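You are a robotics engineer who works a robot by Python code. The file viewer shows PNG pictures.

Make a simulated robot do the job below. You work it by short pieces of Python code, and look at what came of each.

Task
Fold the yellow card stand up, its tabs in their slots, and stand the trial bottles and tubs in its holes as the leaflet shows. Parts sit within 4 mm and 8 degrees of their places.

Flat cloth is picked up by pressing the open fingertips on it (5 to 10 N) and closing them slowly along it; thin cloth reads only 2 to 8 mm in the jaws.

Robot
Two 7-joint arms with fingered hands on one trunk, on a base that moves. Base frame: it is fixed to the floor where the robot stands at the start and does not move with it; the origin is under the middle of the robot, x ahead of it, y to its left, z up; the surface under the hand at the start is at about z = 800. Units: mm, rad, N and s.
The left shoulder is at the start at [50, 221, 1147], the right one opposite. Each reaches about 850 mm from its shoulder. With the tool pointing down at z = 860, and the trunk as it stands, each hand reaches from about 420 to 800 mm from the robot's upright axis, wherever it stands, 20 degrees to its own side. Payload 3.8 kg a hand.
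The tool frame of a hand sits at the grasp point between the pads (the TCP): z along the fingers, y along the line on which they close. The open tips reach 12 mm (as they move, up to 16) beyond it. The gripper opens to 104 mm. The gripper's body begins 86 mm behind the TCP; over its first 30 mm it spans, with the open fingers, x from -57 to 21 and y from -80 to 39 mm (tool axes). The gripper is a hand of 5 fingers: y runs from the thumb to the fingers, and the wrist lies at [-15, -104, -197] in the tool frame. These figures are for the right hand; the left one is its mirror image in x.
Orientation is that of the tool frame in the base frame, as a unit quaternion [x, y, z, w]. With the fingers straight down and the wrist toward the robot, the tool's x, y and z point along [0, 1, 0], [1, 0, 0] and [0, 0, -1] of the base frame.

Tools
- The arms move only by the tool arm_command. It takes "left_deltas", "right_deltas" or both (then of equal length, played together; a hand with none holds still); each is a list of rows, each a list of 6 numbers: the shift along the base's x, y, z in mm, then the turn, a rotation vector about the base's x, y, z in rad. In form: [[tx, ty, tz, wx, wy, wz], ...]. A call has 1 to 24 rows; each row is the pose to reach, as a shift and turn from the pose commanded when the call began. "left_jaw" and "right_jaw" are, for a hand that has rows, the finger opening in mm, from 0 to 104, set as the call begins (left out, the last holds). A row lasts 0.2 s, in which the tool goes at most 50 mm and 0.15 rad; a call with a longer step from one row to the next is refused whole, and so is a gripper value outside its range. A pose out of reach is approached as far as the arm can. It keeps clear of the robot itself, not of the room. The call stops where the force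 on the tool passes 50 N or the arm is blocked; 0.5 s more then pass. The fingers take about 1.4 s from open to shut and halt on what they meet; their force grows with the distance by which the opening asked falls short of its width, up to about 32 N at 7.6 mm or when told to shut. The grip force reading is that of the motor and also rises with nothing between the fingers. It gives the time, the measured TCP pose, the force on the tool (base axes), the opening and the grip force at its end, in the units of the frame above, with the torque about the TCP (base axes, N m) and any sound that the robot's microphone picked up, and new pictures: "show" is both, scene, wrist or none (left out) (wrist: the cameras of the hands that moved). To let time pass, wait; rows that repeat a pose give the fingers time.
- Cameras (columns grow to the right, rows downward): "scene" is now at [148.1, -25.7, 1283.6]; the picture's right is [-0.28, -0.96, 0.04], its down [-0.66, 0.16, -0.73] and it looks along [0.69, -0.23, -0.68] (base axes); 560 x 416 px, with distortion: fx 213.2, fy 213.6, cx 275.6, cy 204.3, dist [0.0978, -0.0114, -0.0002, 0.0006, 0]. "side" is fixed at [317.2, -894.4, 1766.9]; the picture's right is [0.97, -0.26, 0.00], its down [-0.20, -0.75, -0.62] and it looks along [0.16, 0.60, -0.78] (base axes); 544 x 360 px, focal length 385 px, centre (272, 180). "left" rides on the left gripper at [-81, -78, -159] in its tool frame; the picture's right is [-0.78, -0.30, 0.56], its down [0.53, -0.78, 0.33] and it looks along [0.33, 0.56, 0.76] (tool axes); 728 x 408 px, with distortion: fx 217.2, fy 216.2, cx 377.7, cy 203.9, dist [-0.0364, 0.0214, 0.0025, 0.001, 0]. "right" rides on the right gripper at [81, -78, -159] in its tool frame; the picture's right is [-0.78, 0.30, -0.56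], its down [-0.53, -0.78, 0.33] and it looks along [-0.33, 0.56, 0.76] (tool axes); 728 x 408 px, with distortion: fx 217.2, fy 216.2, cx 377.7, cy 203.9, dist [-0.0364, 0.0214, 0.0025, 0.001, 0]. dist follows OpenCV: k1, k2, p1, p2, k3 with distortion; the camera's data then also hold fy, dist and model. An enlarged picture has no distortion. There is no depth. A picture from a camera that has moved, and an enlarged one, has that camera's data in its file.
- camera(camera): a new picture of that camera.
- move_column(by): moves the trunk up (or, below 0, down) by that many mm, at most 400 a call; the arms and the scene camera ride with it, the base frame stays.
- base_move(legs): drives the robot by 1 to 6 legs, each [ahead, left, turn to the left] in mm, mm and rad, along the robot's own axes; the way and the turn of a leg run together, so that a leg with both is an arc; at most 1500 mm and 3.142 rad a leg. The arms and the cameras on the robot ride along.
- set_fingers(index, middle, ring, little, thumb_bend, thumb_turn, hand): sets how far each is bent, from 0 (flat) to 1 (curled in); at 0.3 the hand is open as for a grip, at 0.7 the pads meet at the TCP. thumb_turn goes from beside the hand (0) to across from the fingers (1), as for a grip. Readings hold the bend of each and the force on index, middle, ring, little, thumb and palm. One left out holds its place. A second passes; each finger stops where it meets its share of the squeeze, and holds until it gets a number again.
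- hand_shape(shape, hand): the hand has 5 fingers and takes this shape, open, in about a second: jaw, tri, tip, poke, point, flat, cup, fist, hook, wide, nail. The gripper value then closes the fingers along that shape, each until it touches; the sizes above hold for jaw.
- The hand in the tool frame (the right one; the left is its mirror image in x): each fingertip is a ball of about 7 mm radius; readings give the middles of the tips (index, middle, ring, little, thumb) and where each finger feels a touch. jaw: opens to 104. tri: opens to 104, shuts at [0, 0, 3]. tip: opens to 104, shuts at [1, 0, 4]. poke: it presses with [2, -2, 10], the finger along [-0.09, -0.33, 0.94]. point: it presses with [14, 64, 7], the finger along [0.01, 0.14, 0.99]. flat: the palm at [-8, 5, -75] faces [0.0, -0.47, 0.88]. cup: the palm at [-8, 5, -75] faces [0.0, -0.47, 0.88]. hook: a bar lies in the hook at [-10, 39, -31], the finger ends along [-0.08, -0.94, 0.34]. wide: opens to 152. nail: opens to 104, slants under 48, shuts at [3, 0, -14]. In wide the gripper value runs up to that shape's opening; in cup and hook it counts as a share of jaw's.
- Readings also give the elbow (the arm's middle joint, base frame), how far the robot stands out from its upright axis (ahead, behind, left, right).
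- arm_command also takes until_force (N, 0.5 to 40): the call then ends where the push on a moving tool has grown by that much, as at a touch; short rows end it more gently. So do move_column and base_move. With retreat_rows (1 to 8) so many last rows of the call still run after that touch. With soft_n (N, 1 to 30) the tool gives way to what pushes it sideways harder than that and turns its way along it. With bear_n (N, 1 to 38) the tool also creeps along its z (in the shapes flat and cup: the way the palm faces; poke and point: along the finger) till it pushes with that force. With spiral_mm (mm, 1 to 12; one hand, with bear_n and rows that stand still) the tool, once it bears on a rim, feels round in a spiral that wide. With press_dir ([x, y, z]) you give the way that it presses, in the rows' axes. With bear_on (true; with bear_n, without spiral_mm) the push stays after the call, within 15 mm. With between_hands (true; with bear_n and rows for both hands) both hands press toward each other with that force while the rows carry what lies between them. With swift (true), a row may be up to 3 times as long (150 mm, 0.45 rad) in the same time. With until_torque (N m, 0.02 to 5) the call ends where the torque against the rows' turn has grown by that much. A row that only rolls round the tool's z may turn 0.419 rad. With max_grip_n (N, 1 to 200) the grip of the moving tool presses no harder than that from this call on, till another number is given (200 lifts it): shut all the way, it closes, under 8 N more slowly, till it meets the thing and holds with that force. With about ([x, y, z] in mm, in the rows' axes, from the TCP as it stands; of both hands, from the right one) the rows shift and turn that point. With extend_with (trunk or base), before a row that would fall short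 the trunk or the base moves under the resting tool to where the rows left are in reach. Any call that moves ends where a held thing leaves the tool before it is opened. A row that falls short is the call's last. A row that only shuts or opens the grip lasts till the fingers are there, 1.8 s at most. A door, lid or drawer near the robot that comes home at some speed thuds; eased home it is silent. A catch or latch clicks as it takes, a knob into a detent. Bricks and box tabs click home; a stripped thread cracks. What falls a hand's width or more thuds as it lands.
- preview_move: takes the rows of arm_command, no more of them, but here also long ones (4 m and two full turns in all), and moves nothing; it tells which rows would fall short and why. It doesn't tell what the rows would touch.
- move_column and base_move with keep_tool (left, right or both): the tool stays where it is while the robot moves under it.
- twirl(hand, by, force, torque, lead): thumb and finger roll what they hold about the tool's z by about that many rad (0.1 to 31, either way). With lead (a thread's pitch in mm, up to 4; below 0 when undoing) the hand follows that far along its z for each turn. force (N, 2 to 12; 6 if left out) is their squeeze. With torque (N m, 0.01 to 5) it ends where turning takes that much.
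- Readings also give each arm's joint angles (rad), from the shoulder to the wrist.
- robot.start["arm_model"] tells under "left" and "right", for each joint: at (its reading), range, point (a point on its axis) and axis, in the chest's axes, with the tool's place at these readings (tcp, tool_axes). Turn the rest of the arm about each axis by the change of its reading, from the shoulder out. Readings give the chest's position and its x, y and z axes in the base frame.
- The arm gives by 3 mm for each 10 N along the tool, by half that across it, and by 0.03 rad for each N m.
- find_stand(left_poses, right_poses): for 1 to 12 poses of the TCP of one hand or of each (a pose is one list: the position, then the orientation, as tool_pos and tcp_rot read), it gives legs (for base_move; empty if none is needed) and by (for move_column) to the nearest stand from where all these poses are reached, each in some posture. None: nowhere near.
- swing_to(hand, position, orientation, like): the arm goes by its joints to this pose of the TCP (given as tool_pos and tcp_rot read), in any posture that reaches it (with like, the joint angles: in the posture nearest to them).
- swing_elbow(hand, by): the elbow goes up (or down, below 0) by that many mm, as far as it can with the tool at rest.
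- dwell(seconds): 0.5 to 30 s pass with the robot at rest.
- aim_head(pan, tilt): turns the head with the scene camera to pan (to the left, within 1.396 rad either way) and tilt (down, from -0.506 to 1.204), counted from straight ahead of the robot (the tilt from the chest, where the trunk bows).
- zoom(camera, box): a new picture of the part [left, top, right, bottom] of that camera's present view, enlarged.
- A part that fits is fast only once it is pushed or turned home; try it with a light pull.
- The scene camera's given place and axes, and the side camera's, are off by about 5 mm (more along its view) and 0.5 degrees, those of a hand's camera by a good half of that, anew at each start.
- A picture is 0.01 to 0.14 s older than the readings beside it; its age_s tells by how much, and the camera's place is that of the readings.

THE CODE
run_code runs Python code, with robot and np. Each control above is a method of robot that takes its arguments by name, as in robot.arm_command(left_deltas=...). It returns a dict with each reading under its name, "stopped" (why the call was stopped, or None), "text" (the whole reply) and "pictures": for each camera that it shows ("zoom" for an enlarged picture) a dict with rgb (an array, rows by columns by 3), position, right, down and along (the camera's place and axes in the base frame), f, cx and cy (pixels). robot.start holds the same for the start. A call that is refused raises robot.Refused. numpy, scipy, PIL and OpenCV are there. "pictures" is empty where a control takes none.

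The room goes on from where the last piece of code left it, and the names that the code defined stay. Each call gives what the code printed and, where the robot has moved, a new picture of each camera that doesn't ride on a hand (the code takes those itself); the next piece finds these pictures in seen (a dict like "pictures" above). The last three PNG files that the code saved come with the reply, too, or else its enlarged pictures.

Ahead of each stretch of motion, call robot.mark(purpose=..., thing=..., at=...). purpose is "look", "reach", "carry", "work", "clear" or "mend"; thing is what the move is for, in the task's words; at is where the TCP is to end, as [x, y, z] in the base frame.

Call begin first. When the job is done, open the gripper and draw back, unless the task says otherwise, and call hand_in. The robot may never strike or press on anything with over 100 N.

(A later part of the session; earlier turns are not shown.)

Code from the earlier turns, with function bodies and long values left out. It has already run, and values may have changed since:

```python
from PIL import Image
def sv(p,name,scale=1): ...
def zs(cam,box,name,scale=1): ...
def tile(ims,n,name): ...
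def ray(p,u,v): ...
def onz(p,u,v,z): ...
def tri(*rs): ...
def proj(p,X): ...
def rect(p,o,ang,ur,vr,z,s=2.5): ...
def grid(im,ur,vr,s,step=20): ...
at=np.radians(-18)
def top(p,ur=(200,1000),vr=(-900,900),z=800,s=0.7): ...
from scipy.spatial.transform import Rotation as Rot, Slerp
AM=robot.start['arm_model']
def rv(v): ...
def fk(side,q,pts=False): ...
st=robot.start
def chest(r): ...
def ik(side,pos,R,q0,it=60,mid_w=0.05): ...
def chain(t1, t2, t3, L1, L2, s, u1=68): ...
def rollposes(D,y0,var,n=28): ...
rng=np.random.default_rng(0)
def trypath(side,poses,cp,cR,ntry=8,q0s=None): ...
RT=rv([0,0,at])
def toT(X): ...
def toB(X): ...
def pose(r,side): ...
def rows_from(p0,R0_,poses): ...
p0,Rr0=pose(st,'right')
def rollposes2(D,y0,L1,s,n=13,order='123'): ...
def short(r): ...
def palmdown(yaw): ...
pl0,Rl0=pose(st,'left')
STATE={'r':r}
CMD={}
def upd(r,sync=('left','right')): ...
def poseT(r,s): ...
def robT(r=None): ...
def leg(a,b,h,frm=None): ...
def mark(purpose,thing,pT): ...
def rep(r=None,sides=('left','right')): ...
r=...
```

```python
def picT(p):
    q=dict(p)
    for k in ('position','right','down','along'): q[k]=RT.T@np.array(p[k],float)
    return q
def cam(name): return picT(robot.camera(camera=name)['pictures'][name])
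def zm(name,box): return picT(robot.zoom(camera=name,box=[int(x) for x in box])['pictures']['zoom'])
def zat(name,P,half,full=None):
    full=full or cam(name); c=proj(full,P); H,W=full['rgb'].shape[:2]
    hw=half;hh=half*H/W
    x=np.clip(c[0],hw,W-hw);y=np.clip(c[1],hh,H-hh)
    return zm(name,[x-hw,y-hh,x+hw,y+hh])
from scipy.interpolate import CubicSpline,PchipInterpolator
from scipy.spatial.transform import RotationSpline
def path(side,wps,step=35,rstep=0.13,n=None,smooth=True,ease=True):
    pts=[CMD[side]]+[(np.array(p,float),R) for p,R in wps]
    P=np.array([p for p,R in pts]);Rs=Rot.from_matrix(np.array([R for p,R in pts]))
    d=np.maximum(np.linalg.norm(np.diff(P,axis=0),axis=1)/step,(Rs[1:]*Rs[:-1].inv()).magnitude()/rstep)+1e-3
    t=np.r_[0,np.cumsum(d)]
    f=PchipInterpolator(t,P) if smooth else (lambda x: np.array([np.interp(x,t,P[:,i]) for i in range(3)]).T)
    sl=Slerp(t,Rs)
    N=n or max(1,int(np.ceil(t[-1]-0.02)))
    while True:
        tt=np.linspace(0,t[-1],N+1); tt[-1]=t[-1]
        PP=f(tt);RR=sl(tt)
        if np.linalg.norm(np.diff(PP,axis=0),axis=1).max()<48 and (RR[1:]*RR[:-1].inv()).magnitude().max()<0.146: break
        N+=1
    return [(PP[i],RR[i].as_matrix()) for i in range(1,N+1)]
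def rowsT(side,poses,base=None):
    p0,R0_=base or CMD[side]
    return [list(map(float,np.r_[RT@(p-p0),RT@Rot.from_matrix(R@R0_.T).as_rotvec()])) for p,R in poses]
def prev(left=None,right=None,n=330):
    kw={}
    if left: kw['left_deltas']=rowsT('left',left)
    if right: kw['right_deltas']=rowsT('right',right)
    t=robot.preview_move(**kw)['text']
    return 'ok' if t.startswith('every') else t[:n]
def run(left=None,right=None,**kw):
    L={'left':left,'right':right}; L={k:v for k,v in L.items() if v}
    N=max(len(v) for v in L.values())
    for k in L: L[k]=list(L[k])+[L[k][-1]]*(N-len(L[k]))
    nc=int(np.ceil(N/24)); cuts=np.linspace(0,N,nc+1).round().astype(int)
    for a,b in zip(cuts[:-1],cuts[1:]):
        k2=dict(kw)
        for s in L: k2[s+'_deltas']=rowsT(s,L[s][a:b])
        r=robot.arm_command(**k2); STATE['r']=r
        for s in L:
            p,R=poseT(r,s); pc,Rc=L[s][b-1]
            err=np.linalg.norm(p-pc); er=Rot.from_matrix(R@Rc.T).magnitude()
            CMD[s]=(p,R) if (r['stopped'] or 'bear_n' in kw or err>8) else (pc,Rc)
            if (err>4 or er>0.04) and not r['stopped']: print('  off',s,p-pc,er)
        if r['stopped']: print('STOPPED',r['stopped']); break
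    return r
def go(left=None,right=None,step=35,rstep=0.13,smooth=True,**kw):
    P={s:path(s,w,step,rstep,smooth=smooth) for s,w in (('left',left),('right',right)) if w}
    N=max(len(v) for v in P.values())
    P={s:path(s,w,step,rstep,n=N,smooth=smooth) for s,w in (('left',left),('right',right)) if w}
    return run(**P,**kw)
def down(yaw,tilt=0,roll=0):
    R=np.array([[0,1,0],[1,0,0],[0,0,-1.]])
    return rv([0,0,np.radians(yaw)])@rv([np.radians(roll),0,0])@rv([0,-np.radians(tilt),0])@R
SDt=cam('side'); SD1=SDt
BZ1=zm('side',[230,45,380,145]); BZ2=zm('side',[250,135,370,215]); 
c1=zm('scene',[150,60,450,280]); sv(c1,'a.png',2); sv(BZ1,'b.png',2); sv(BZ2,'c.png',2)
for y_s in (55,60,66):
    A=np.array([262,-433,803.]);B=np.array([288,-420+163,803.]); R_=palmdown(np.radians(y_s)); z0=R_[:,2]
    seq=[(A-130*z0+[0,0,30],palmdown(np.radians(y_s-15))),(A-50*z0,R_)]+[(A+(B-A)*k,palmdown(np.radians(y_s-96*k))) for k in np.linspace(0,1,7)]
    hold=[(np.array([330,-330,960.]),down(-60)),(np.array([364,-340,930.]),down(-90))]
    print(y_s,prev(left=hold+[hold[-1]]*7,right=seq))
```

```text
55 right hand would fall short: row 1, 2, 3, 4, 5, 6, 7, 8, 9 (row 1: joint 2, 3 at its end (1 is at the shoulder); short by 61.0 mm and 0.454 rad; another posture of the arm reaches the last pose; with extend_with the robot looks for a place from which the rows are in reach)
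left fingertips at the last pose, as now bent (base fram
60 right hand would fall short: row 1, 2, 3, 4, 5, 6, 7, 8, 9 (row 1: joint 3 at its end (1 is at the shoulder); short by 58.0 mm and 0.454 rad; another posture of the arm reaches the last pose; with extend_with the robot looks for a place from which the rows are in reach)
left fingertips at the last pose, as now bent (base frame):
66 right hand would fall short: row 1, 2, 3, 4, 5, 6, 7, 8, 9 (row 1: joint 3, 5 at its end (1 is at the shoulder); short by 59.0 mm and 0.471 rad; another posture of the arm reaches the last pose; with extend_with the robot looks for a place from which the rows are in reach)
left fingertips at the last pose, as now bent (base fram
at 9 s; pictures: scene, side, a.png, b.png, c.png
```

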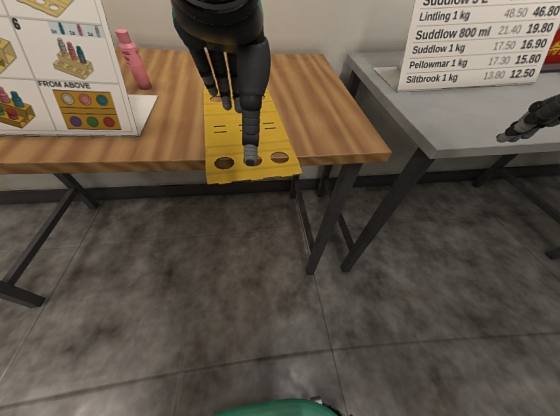

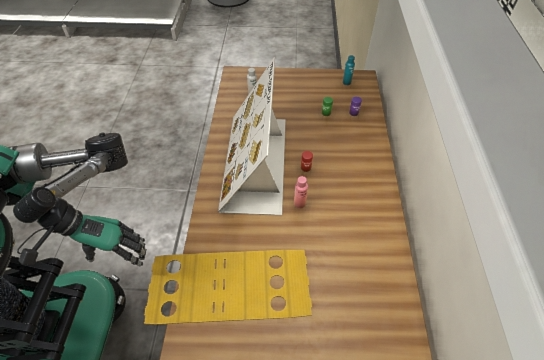

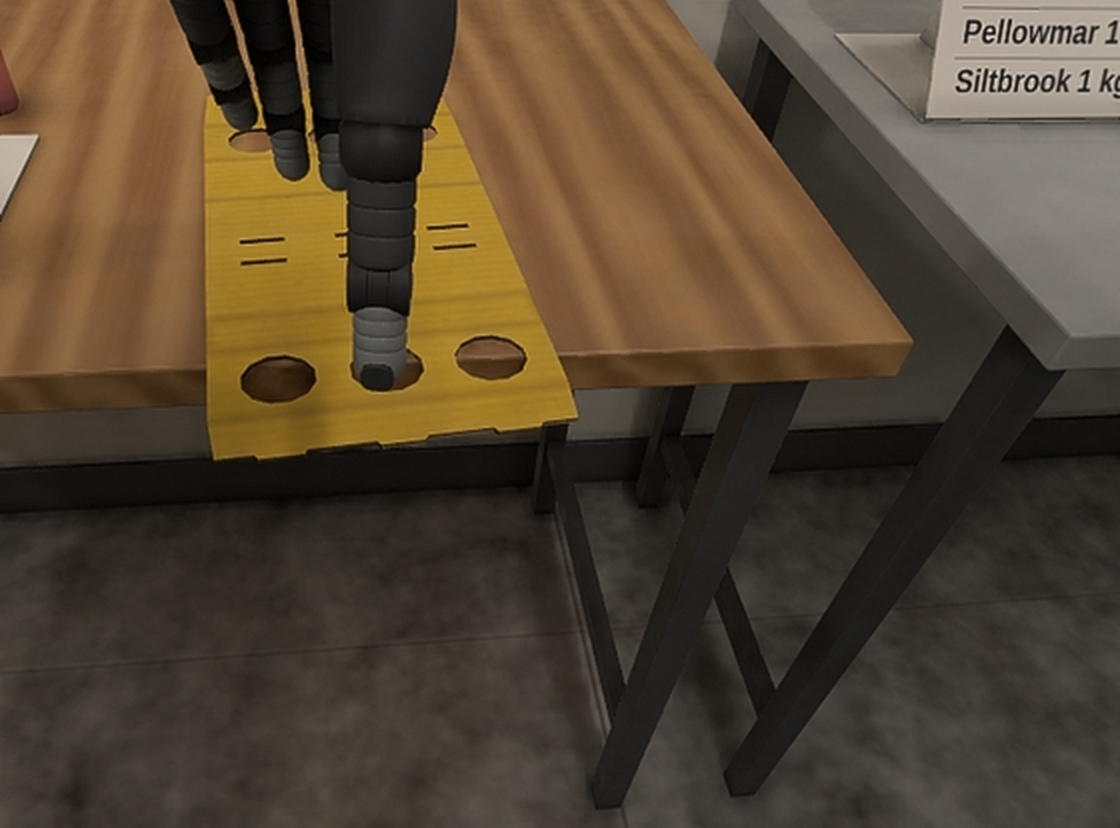

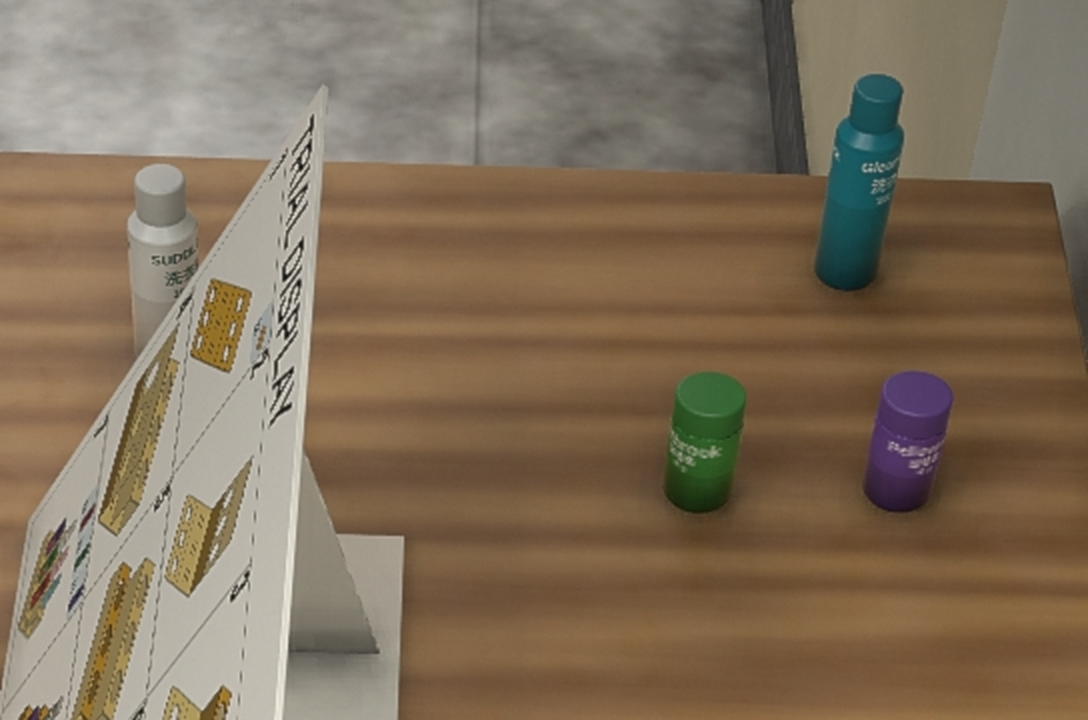

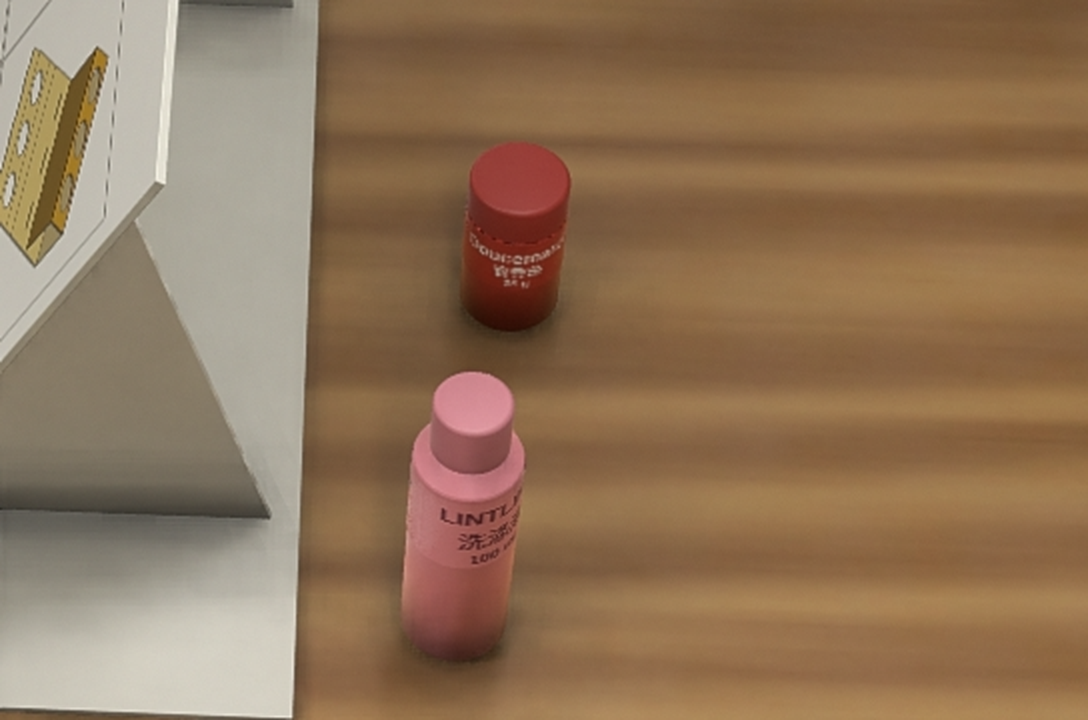

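```python
sc=cam('scene')
print('table2 corner',onz(sc,432,153,800),'table corner',onz(sc,393,152,800), 'leg', onz(sc,311,274,0))
def chestT(r=None):
    cp,cR=chest(r or STATE['r']); return RT.T@cp,RT.T@cR
cpT,cRT=chestT()
y_s=62
A=np.array([262,-433,803.]);B=np.array([288,-420+163,803.]); R_=palmdown(np.radians(y_s)); z0=R_[:,2]
turn=[(A-50*z0,R_)]+[(A+(B-A)*k,palmdown(np.radians(y_s-96*k))) for k in np.linspace(0,1,7)]
res=trypath('right',turn,cpT,cRT,12)
for m,d,qs in res[:5]:
    print(round(m,2),round(d,2),qs[0],qs[-1],'elbow',cpT+cRT@fk('right',qs[0],True)[2][3],cpT+cRT@fk('right',qs[-1],True)[2][3])
hold=[(np.array([330,-330,960.]),down(-60)),(np.array([364,-340,930.]),down(-90))]
for pm in ([230,-600,900],[200,-520,880],[250,-680,930],[150,-600,820]):
  for yw in (-30,0,30):
    for tl in (45,90):
        seq=[(np.array(pm,float),down(yw,tl))]+turn
        t=prev(left=hold+[hold[-1]]*7,right=seq,n=130); print(pm,yw,tl,t[28:] if t!='ok' else t)
```

```text
table2 corner [ 298.24 -744.27  800.  ] table corner [ 309.05 -662.7   800.  ] leg [ 356.87 -626.61    0.  ]
[230, -600, 900] -30 45  row 1, 2, 3, 4, 5, 6, 7, 8, 9 (row 1: joint 4 at its end (1 is at the shoulder); short by 94.0 mm and
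[230, -600, 900] -30 90  row 1, 2, 3, 4 (row 1: joint 4 at its end (1 is at the shoulder); short by 129.0 mm and 1.222 rad; an
[230, -600, 900] 0 45  row 1, 2, 3, 4 (row 1: joint 4 at its end (1 is at the shoulder); short by 65.0 mm and 0.297 rad; ano
[230, -600, 900] 0 90  row 1, 2 (row 1: joint 4 at its end (1 is at the shoulder); short by 116.0 mm and 1.047 rad; another 
[230, -600, 900] 30 45  row 2, 3, 4, 5, 6, 7, 8, 9 (row 2: joint 3, 5 at its end (1 is at the shoulder); short by 114.0 mm an
[230, -600, 900] 30 90 ok
[200, -520, 880] -30 45  row 1, 2, 3, 4, 5, 6, 7, 8, 9 (row 1: joint 4 at its end (1 is at the shoulder); short by 159.0 mm an
[200, -520, 880] -30 90  row 1, 2, 3, 4, 5, 6, 7, 8, 9 (row 1: joint 4 at its end (1 is at the shoulder); short by 188.0 mm an
[200, -520, 880] 0 45  row 1, 2 (row 1: joint 4 at its end (1 is at the shoulder); short by 145.0 mm and 0.489 rad; another 
[200, -520, 880] 0 90  row 1, 2 (row 1: joint 4 at its end (1 is at the shoulder); short by 179.0 mm and 1.187 rad; another 
[200, -520, 880] 30 45  row 1, 2 (row 1: joint 4 at its end (1 is at the shoulder); short by 80.0 mm and 0.297 rad; another p
[200, -520, 880] 30 90  row 1, 2 (row 1: joint 4 at its end (1 is at the shoulder); short by 151.0 mm and 1.03 rad; another p
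[250, -680, 930] -30 45  row 2, 3, 4 (row 2: joint 4 at its end (1 is at the shoulder); short by 228.0 mm and 1.728 rad; anoth
[250, -680, 930] -30 90  row 1, 2 (row 1: joint 4 at its end (1 is at the shoulder); short by 87.0 mm and 1.1 rad; another pos
[250, -680, 930] 0 45  row 2, 3, 4 (row 2: joint 7 at its end (1 is at the shoulder); short by 139.0 mm and 0.785 rad; anoth
[250, -680, 930] 0 90  row 2, 3, 4 (row 2: joint 3, 7 at its end (1 is at the shoulder); short by 113.0 mm and 0.593 rad; an
[250, -680, 930] 30 45  row 2, 3, 4, 5, 6, 7, 8, 9 (row 2: joint 3, 5 at its end (1 is at the shoulder); short by 160.0 mm an
[250, -680, 930] 30 90  row 1, 2, 3, 4, 5, 6, 7, 8, 9 (row 1: joint 1, 5 at its end (1 is at the shoulder); short by 24.0 mm 
[150, -600, 820] -30 45  row 1, 2, 3, 4, 5, 6, 7, 8, 9 (row 1: joint 4 at its end (1 is at the shoulder); short by 118.0 mm an
[150, -600, 820] -30 90  row 1, 2, 3, 4, 5, 6, 7 (row 1: joint 4 at its end (1 is at the shoulder); short by 135.0 mm and 1.30
[150, -600, 820] 0 45  row 1, 2 (row 1: joint 4 at its end (1 is at the shoulder); short by 107.0 mm and 0.506 rad; another 
[150, -600, 820] 0 90  row 1, 2 (row 1: joint 4 at its end (1 is at the shoulder); short by 127.0 mm and 1.187 rad; another 
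[150, -600, 820] 30 45  row 2, 3, 4, 5, 6, 7, 8, 9 (row 2: joint 3, 5 at its end (1 is at the shoulder); short by 109.0 mm an
[150, -600, 820] 30 90  row 1, 2, 3, 4, 5, 6, 7, 8, 9 (row 1: joint 2, 5 at its end (1 is at the shoulder); short by 48.0 mm
at 9 s; pictures: scene, side
```

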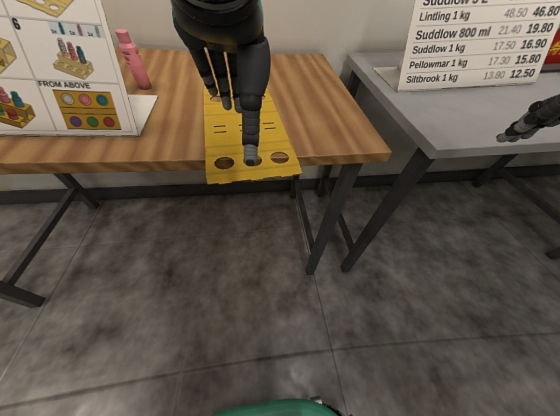

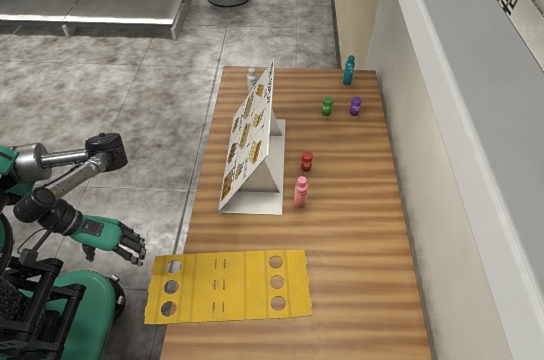

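```python
def sols(side,p,R,n=30,cp=None,cR=None):
    if cp is None: cp,cR=chestT()
    lo,hi=np.array(AM[side]['range']).T; out=[]
    for t in range(n):
        q,e1,e2=ik(side,cR.T@(p-cp),cR.T@R,rng.uniform(lo*0.9,hi*0.9),it=50)
        if e1<1 and e2<0.01 and not any(np.abs(q-o[1]).max()<0.4 for o in out):
            out.append((np.minimum(q-lo,hi-q).min(),q,cp+cR@fk(side,q,True)[2][3]))
    return sorted(out,key=lambda a:-a[0])
for i in (0,1,4,7):
    print(i)
    for m,q,e in sols('right',*turn[i]): print('  ',round(m,2),q,e)
```

```text
0
   0.85 [ 0.38  0.51 -0.12  1.67 -0.33  1.05  1.18] [-167.75 -694.17  714.09]
   0.85 [ 0.63  0.95 -0.69  1.67  0.38  1.06  0.68] [-129.14 -782.34  798.06]
   0.84 [ 0.99  1.09 -1.18  1.67  0.68  1.17  0.48] [ -97.1  -801.69  847.5 ]
   0.54 [ 0.39  0.13  0.19  1.67 -0.8   1.23  1.49] [-164.46 -599.87  682.9 ]
   0.53 [ 1.66  1.08 -2.04  1.67  1.02  1.38  0.28] [ -46.77 -799.8   913.  ]
   0.35 [ 0.44 -0.05  0.34  1.67  2.13 -1.37 -1.54] [-151.31 -549.97  681.46]
   0.26 [ 1.22  1.12 -1.47  1.67 -2.34 -1.23 -2.74] [ -80.67 -804.68  870.27]
   0.07 [-1.08  2.28  0.52  1.67  1.32  1.63  0.18] [   4.99 -766.76  968.54]
   0.04 [-1.11  2.25  0.56  1.67 -1.85 -1.61 -2.96] [  -0.28 -771.62  963.47]
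1
   0.9 [ 0.54  0.6  -0.39  1.61 -0.1   0.95  0.96] [-130.37 -710.81  731.45]
   0.9 [ 0.75  0.84 -0.78  1.61  0.36  0.99  0.65] [-100.85 -758.7   783.09]
   0.84 [ 1.28  0.99 -1.51  1.61  0.84  1.17  0.35] [ -51.35 -782.58  857.61]
   0.38 [ 0.46  0.23 -0.03  1.61  2.48 -1.08 -1.81] [-146.44 -621.32  689.79]
   0.33 [ 1.82  0.89 -2.24  1.61  1.21  1.42  0.19] [   0.51 -766.3   926.8 ]
   0.33 [ 0.49 -0.07  0.23  1.61 -1.03  1.29  1.52] [-138.01 -540.88  684.3 ]
   0.22 [ 0.52 -0.19  0.34  1.61  1.98 -1.38 -1.57] [-130.01 -511.25  689.23]
   0.15 [ 1.49  0.98 -1.78  1.61 -2.17 -1.25 -2.86] [ -33.51 -781.27  882.36]
   0.0 [-1.15  2.37  0.64  1.61  1.37  1.56  0.15] [  25.06 -744.8   956.66]
4
   0.67 [ 0.8   0.56 -1.13  1.85 -1.76 -1.05  2.1 ] [ -79.31 -688.49  738.22]
   0.67 [ 0.79  0.56 -1.12  1.85  1.37  1.03 -1.04] [ -81.93 -687.18  736.15]
   0.55 [ 0.4   0.26 -0.65  1.85 -2.31 -0.66  2.35] [-168.54 -614.12  684.98]
   0.49 [ 1.43  0.61 -1.84  1.85  1.8   1.52 -1.03] [  20.27 -698.04  837.67]
   0.48 [ 1.44  0.61 -1.86  1.85 -1.34 -1.53  2.11] [  22.04 -697.4   839.93]
   0.34 [ 0.21 -0.06 -0.39  1.85  0.08  0.51 -0.24] [-218.85 -527.    679.59]
   0.0 [ 0.11 -0.4  -0.17  1.85  2.44 -0.61 -2.8 ] [-240.79 -437.19  705.8 ]
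7
   0.15 [ 1.09 -0.25 -1.36  0.98  1.59  1.84 -1.6 ] [ -14.17 -453.6   767.24]
   0.07 [ 1.21 -0.24 -1.53  0.98 -1.34 -1.94  1.56] [   5.81 -456.95  785.52]
   0.03 [ 0.82 -0.37 -0.93  0.98 -2.07 -1.59  1.6 ] [ -71.03 -426.78  740.53]
   0.03 [ 0.82 -0.37 -0.93  0.98  1.07  1.59 -1.54] [ -71.21 -426.62  740.53]
at 9 s; pictures: none, as the robot has not moved
```

```python
y_s=72
def cardpt(c,ang,u,v,z=801.): return np.array([c[0]+u*np.cos(ang)-v*np.sin(ang),c[1]+u*np.sin(ang)+v*np.cos(ang),z])
c0=(417.8,-342.6);a0=np.radians(5.8)
A=cardpt(c0,a0,-168,-78,802.5);B=cardpt((364,-428),-np.pi/2,-168,-78,803); R_=palmdown(np.radians(y_s)); z0=R_[:,2]
turn=[(A-50*z0,R_)]+[(A+(B-A)*k,palmdown(np.radians(y_s-95.8*k))) for k in np.linspace(0,1,7)]
print(A,B)
for m,q,e in sols('right',*turn[-1]): print('  ',round(m,2),q,e)
hold=[(np.array([300,-320,960.]),down(-50)),(np.array([364,-330,930.]),down(-90))]
for pm in ([230,-600,900],[230,-620,860],[220,-600,830]):
  for yw in (30,45,60):
    for tl in (75,90):
        seq=[(np.array(pm,float),down(yw,tl))]+turn
        t=prev(left=hold+[hold[-1]]*7,right=seq,n=130); print(pm,yw,tl,t[28:] if t!='ok' else t)
```

```text
[ 258.54 -437.18  802.5 ] [ 286. -260.  803.]
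   0.26 [ 1.09 -0.09 -1.42  1.22 -1.51 -1.75  1.57] [  -6.95 -500.34  756.14]
   0.15 [ 0.7  -0.25 -0.92  1.22 -2.11 -1.38  1.66] [ -93.94 -460.12  714.2 ]
   0.15 [ 1.22 -0.08 -1.58  1.22  1.81  1.86 -1.55] [  16.14 -502.38  778.7 ]
   0.08 [ 0.61 -0.32 -0.8   1.22  0.86  1.3  -1.42] [-116.3  -442.34  713.26]
[230, -600, 900] 30 75  row 1, 2, 3, 4, 5, 6, 7, 8, 9 (row 1: joint 1, 3 at its end (1 is at the shoulder); short by 18.0 mm 
[230, -600, 900] 30 90 ok
[230, -600, 900] 45 75  row 1, 2, 3, 4, 5, 6, 7, 8, 9 (row 1: joint 1, 3 at its end (1 is at the shoulder); short by 18.0 mm 
[230, -600, 900] 45 90  row 1, 2, 3, 4, 5, 6, 7, 8, 9 (row 1: joint 1, 3 at its end (1 is at the shoulder); short by 34.0 mm 
[230, -600, 900] 60 75  row 1, 2, 3, 4, 5, 6, 7, 8, 9 (row 1: joint 1, 3, 5 at its end (1 is at the shoulder); short by 29.0 
[230, -600, 900] 60 90  row 1, 2, 3, 4, 5, 6, 7, 8, 9 (row 1: joint 1, 3, 5 at its end (1 is at the shoulder); short by 43.0 
[230, -620, 860] 30 75  row 1, 2, 3, 4, 5, 6, 7, 8, 9 (row 1: joint 3 at its end (1 is at the shoulder); short by 20.0 mm and
[230, -620, 860] 30 90  row 1, 2, 3, 4, 5, 6, 7, 8, 9 (row 1: joint 1, 2, 3 at its end (1 is at the shoulder); short by 36.0 
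[230, -620, 860] 45 75  row 1, 2, 3, 4, 5, 6, 7, 8, 9 (row 1: joint 3, 5 at its end (1 is at the shoulder); short by 20.0 mm 
[230, -620, 860] 45 90  row 1, 2, 3, 4, 5, 6, 7, 8, 9 (row 1: joint 1, 3 at its end (1 is at the shoulder); short by 36.0 mm 
[230, -620, 860] 60 75  row 1, 2, 3, 4, 5, 6, 7, 8, 9 (row 1: joint 1, 3, 5 at its end (1 is at the shoulder); short by 30.0 
[230, -620, 860] 60 90  row 1, 2, 3, 4, 5, 6, 7, 8, 9 (row 1: joint 1, 3, 5 at its end (1 is at the shoulder); short by 41.0 
[220, -600, 830] 30 75 ok
[220, -600, 830] 30 90 ok
[220, -600, 830] 45 75  row 1, 2, 3, 4, 5, 6, 7, 8, 9 (row 1: joint 3, 5 at its end (1 is at the shoulder); short by 29.0 mm 
[220, -600, 830] 45 90  row 1, 2, 3, 4, 5, 6, 7, 8, 9 (row 1: joint 3, 5 at its end (1 is at the shoulder); short by 45.0 mm 
[220, -600, 830] 60 75  row 1, 2, 3, 4, 5, 6, 7, 8, 9 (row 1: joint 3, 5 at its end (1 is at the shoulder); short by 37.0 mm 
[220, -600, 830] 60 90  row 1, 2, 3, 4, 5, 6, 7, 8, 9 (row 1: joint 3, 5 at its end (1 is at the shoulder); short by 50.0 mm
at 9 s; pictures: scene, side
```

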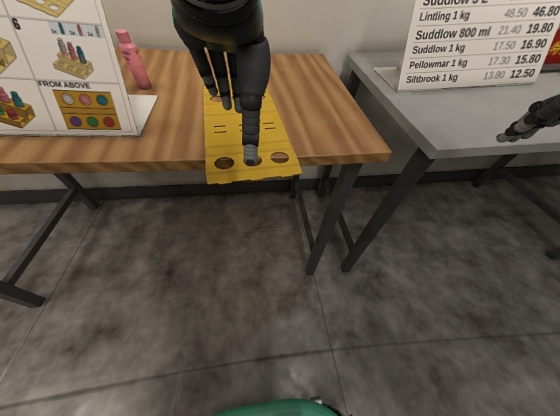

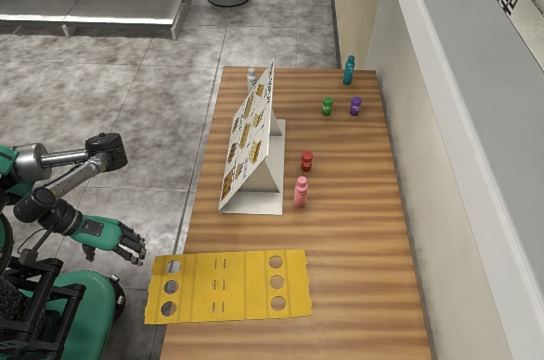

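```python
pre=(A-60*z0,R_)
for pm,Rm in (([220,-600,830],down(30,90)),([220,-600,830],down(30,75)),([225,-620,840],down(20,80)),([230,-620,850],down(15,70))):
    Pr=path('right',[(pm,Rm),pre],step=40,rstep=0.14); Pl=path('left',hold,n=len(Pr))
    ex=[turn[1],turn[4],turn[7]]
    print(len(Pr),prev(left=Pl+[Pl[-1]]*3,right=Pr+ex,n=200))
q0=np.array(STATE['r']['right_joint angles'])
for m,q,e in sols('right',*pre)[:4]:
    print(q); 
    for k in np.linspace(0,1,6):
        p,R=fk('right',q0+(q-q0)*k); print('   ',cpT+cRT@p)
```

```text
17 right hand would fall short: row 9, 10, 11, 12, 13, 14, 15, 16, 17, 18, 19, 20 (row 9: joint 2, 3 at its end (1 is at the shoulder); short by 4.0 mm and 0.035 rad; another posture of the arm reaches t
16 ok
17 ok
17 right hand would fall short: row 20 (row 20: the arm would meet the robot's body; short by 69.0 mm and 0.716 rad; another posture of the arm reaches the last pose; with extend_with the robot looks for
[ 0.79  0.94 -0.79  1.5   0.3   1.24  0.89]
    [ 145.19 -753.13  896.32]
    [ 266.95 -748.54  904.49]
    [ 342.7  -713.94  910.16]
    [ 363.28 -652.2   897.7 ]
    [ 327.17 -572.97  860.38]
    [ 240.02 -494.21  802.46]
[ 1.31  1.07 -1.54  1.5   0.69  1.37  0.64]
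    [ 145.19 -753.13  896.32]
    [ 254.5  -760.85  887.71]
    [ 327.3  -738.43  877.21]
    [ 354.54 -675.53  860.19]
    [ 326.01 -582.49  835.31]
    [ 240.02 -494.21  802.46]
[ 0.53  0.17  0.22  1.5   2.34 -1.43 -1.54]
    [ 145.19 -753.13  896.32]
    [ 192.99 -665.65  875.75]
    [ 218.65 -587.57  864.57]
    [ 232.09 -532.82  857.64]
    [ 239.99 -504.56  841.55]
    [ 240.02 -494.21  802.46]
[ 1.51  1.06 -1.8   1.49 -2.34 -1.43 -2.57]
    [ 145.19 -753.13  896.32]
    [ 176.8  -929.33  861.11]
    [  225.67 -1003.71   905.93]
    [ 295.78 -912.78  961.31]
    [ 320.42 -696.5   934.48]
    [ 240.02 -494.21  802.46]
at 9 s; pictures: scene, side
```

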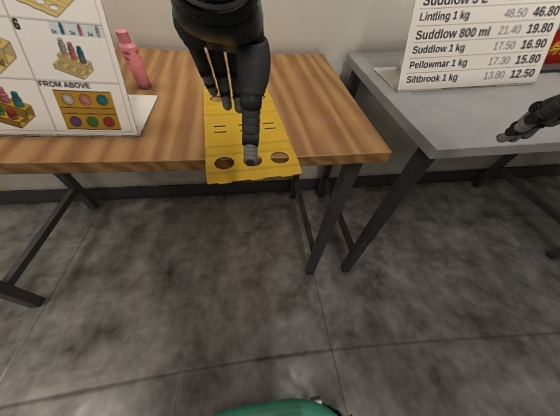

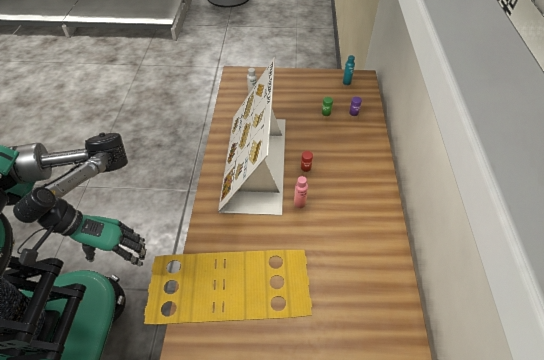

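```python
hold=[(np.array([300,-335,930.]),down(-50)),(np.array([364,-350,890.]),down(-90))]
Pr=path('right',[([225,-620,840],down(20,80)),pre],step=40,rstep=0.14); Pl=path('left',hold,n=len(Pr))
t=prev(left=Pl+[Pl[-1]]*3,right=Pr+[turn[1],turn[4],turn[7]]); print(t)
if t=='ok':
    mark('reach','yellow card',A)
    r=run(left=Pl,right=Pr,right_jaw=44,left_jaw=50); rep(r)
    cr=cam('right');cl=cam('left'); sv(cr,'a.png',1.6); sv(cl,'b.png',1.6); c2=zm('scene',[170,70,400,240]); sv(c2,'c.png',2)
    print(r['right_fingertips'],r['left_fingertips'])
```

```text
ok
t 14.0 stopped None robT [-314.76 -334.43    0.  ] chest [-328.7, -244.7, 983.9] [ 0.89 -0.28 -0.37]
  left pT [ 362.77 -348.24  889.  ] z [ 0.   -0.01 -1.  ] y [-0.   -1.    0.01] F [-0.35 -0.22 -0.7 ] M [-0.02  0.    0.05] w 49.4 g 0.0 ff [0.1, 0.0, 0.0, 0.0, 0.1, 0.1] 
    q [1.95, 0.066, -0.969, 0.658, 1.635, -1.578, -0.972] elbow [  91.66 -118.68  985.7 ]
  right pT [ 239.5  -493.76  804.1 ] z [0.31 0.95 0.  ] y [-0. -0.  1.] F [ 0.66 -0.1   0.7 ] M [-0.03 -0.02 -0.02] w 43.9 g 0.0 ff [0.0, 0.1, 0.0, 0.0, 0.0, 0.0] 
    q [1.028, 1.04, -1.14, 1.506, 0.51, 1.299, 0.747] elbow [ -84.86 -792.83  837.3 ]
[[6.3, 29.7, 4.1], [-10.7, 28.8, 4.1], [-27.4, 29.0, 0.1], [-42.6, 31.9, -13.0], [-0.7, -29.9, 1.8]] [[-6.1, 31.8, 4.5], [11.0, 31.6, 4.7], [26.9, 33.0, 0.4], [42.0, 34.8, -11.8], [0.2, -32.4, 2.8]]
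at 14 s; pictures: scene, side, a.png, b.png, c.png
```

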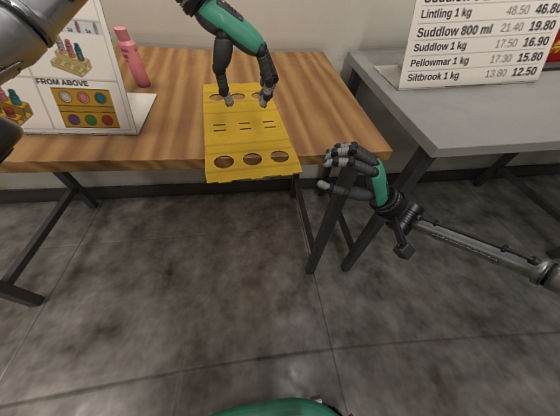

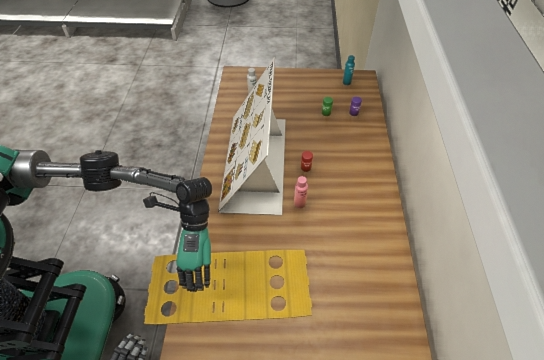

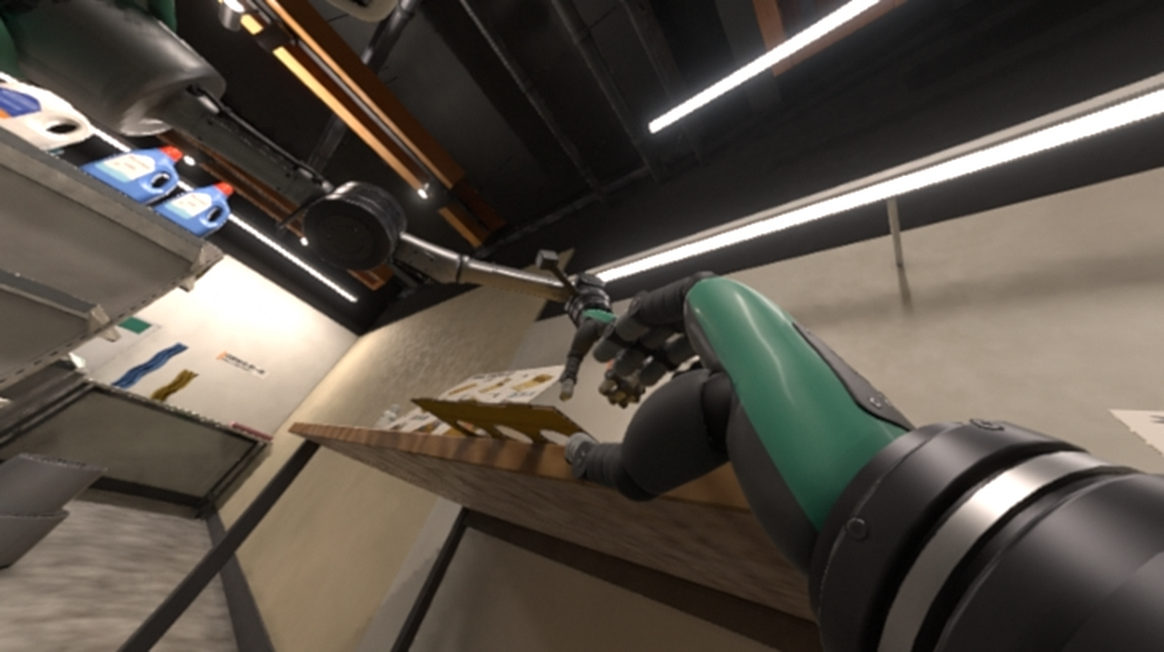

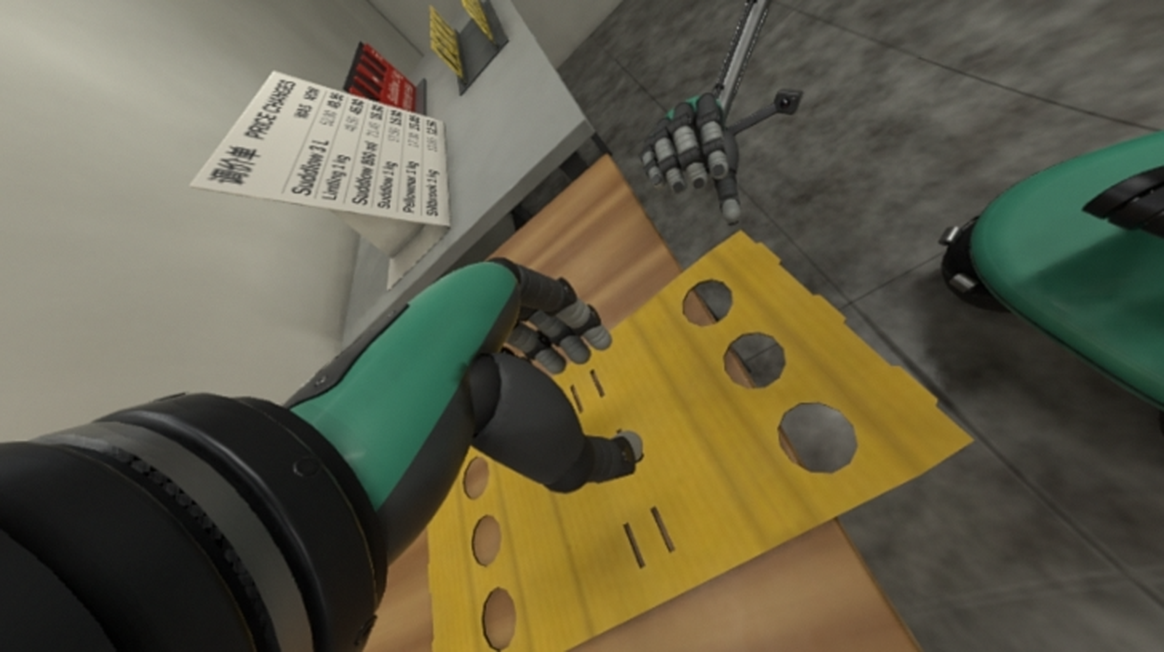

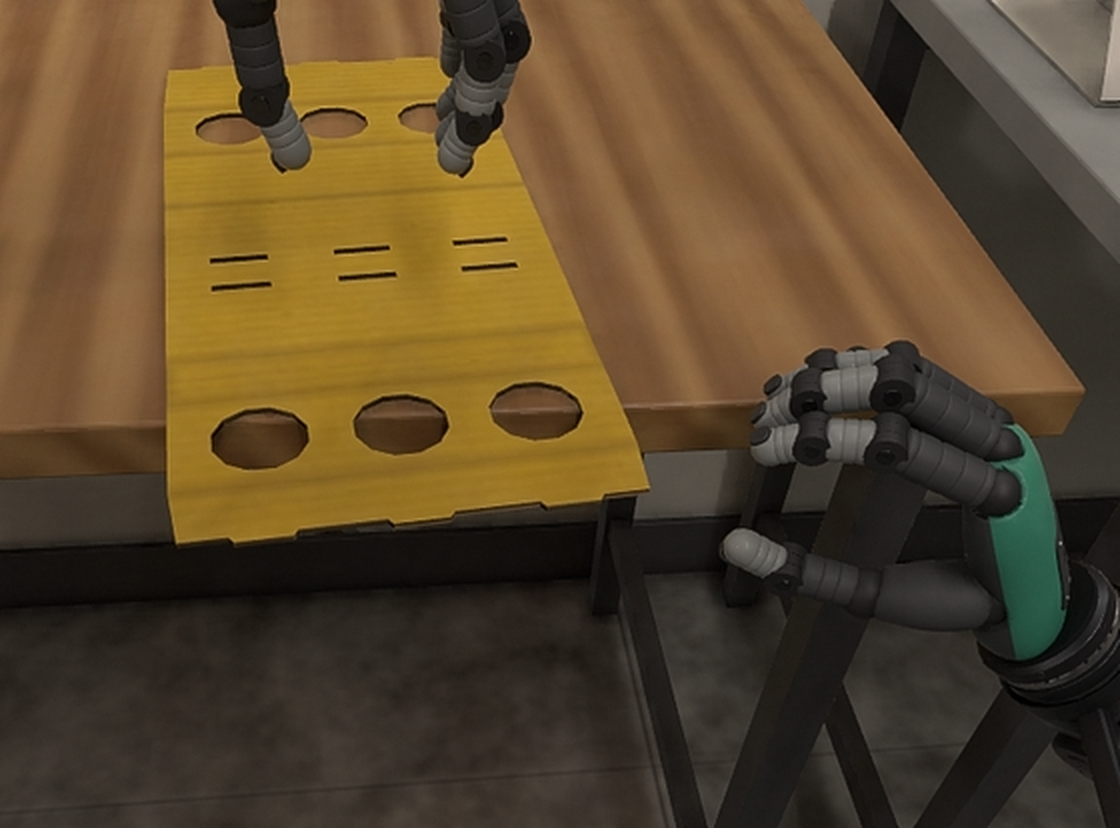

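```python
zl=zm('left',[340,110,640,400]); zr=zm('right',[240,200,420,310]); zs_=zm('side',[135,230,325,345])
print(zl['rgb'].shape,zr['rgb'].shape)
sv(zl,'a.png',2); sv(zr,'b.png',2)
def rectT(p,c,ang,ur,vr,z,s=3): return grid(rect(p,c,ang,ur,vr,z,s),ur,vr,s)
ur=(-200,80);vr=(-110,110)
Image.fromarray(np.vstack([rectT(zl,c0,a0,ur,vr,802),rectT(c2,c0,a0,ur,vr,802)])).save('c.png')
```

```text
(409, 728, 3) (409, 728, 3)
at 14 s; pictures: a.png, b.png, c.png
```

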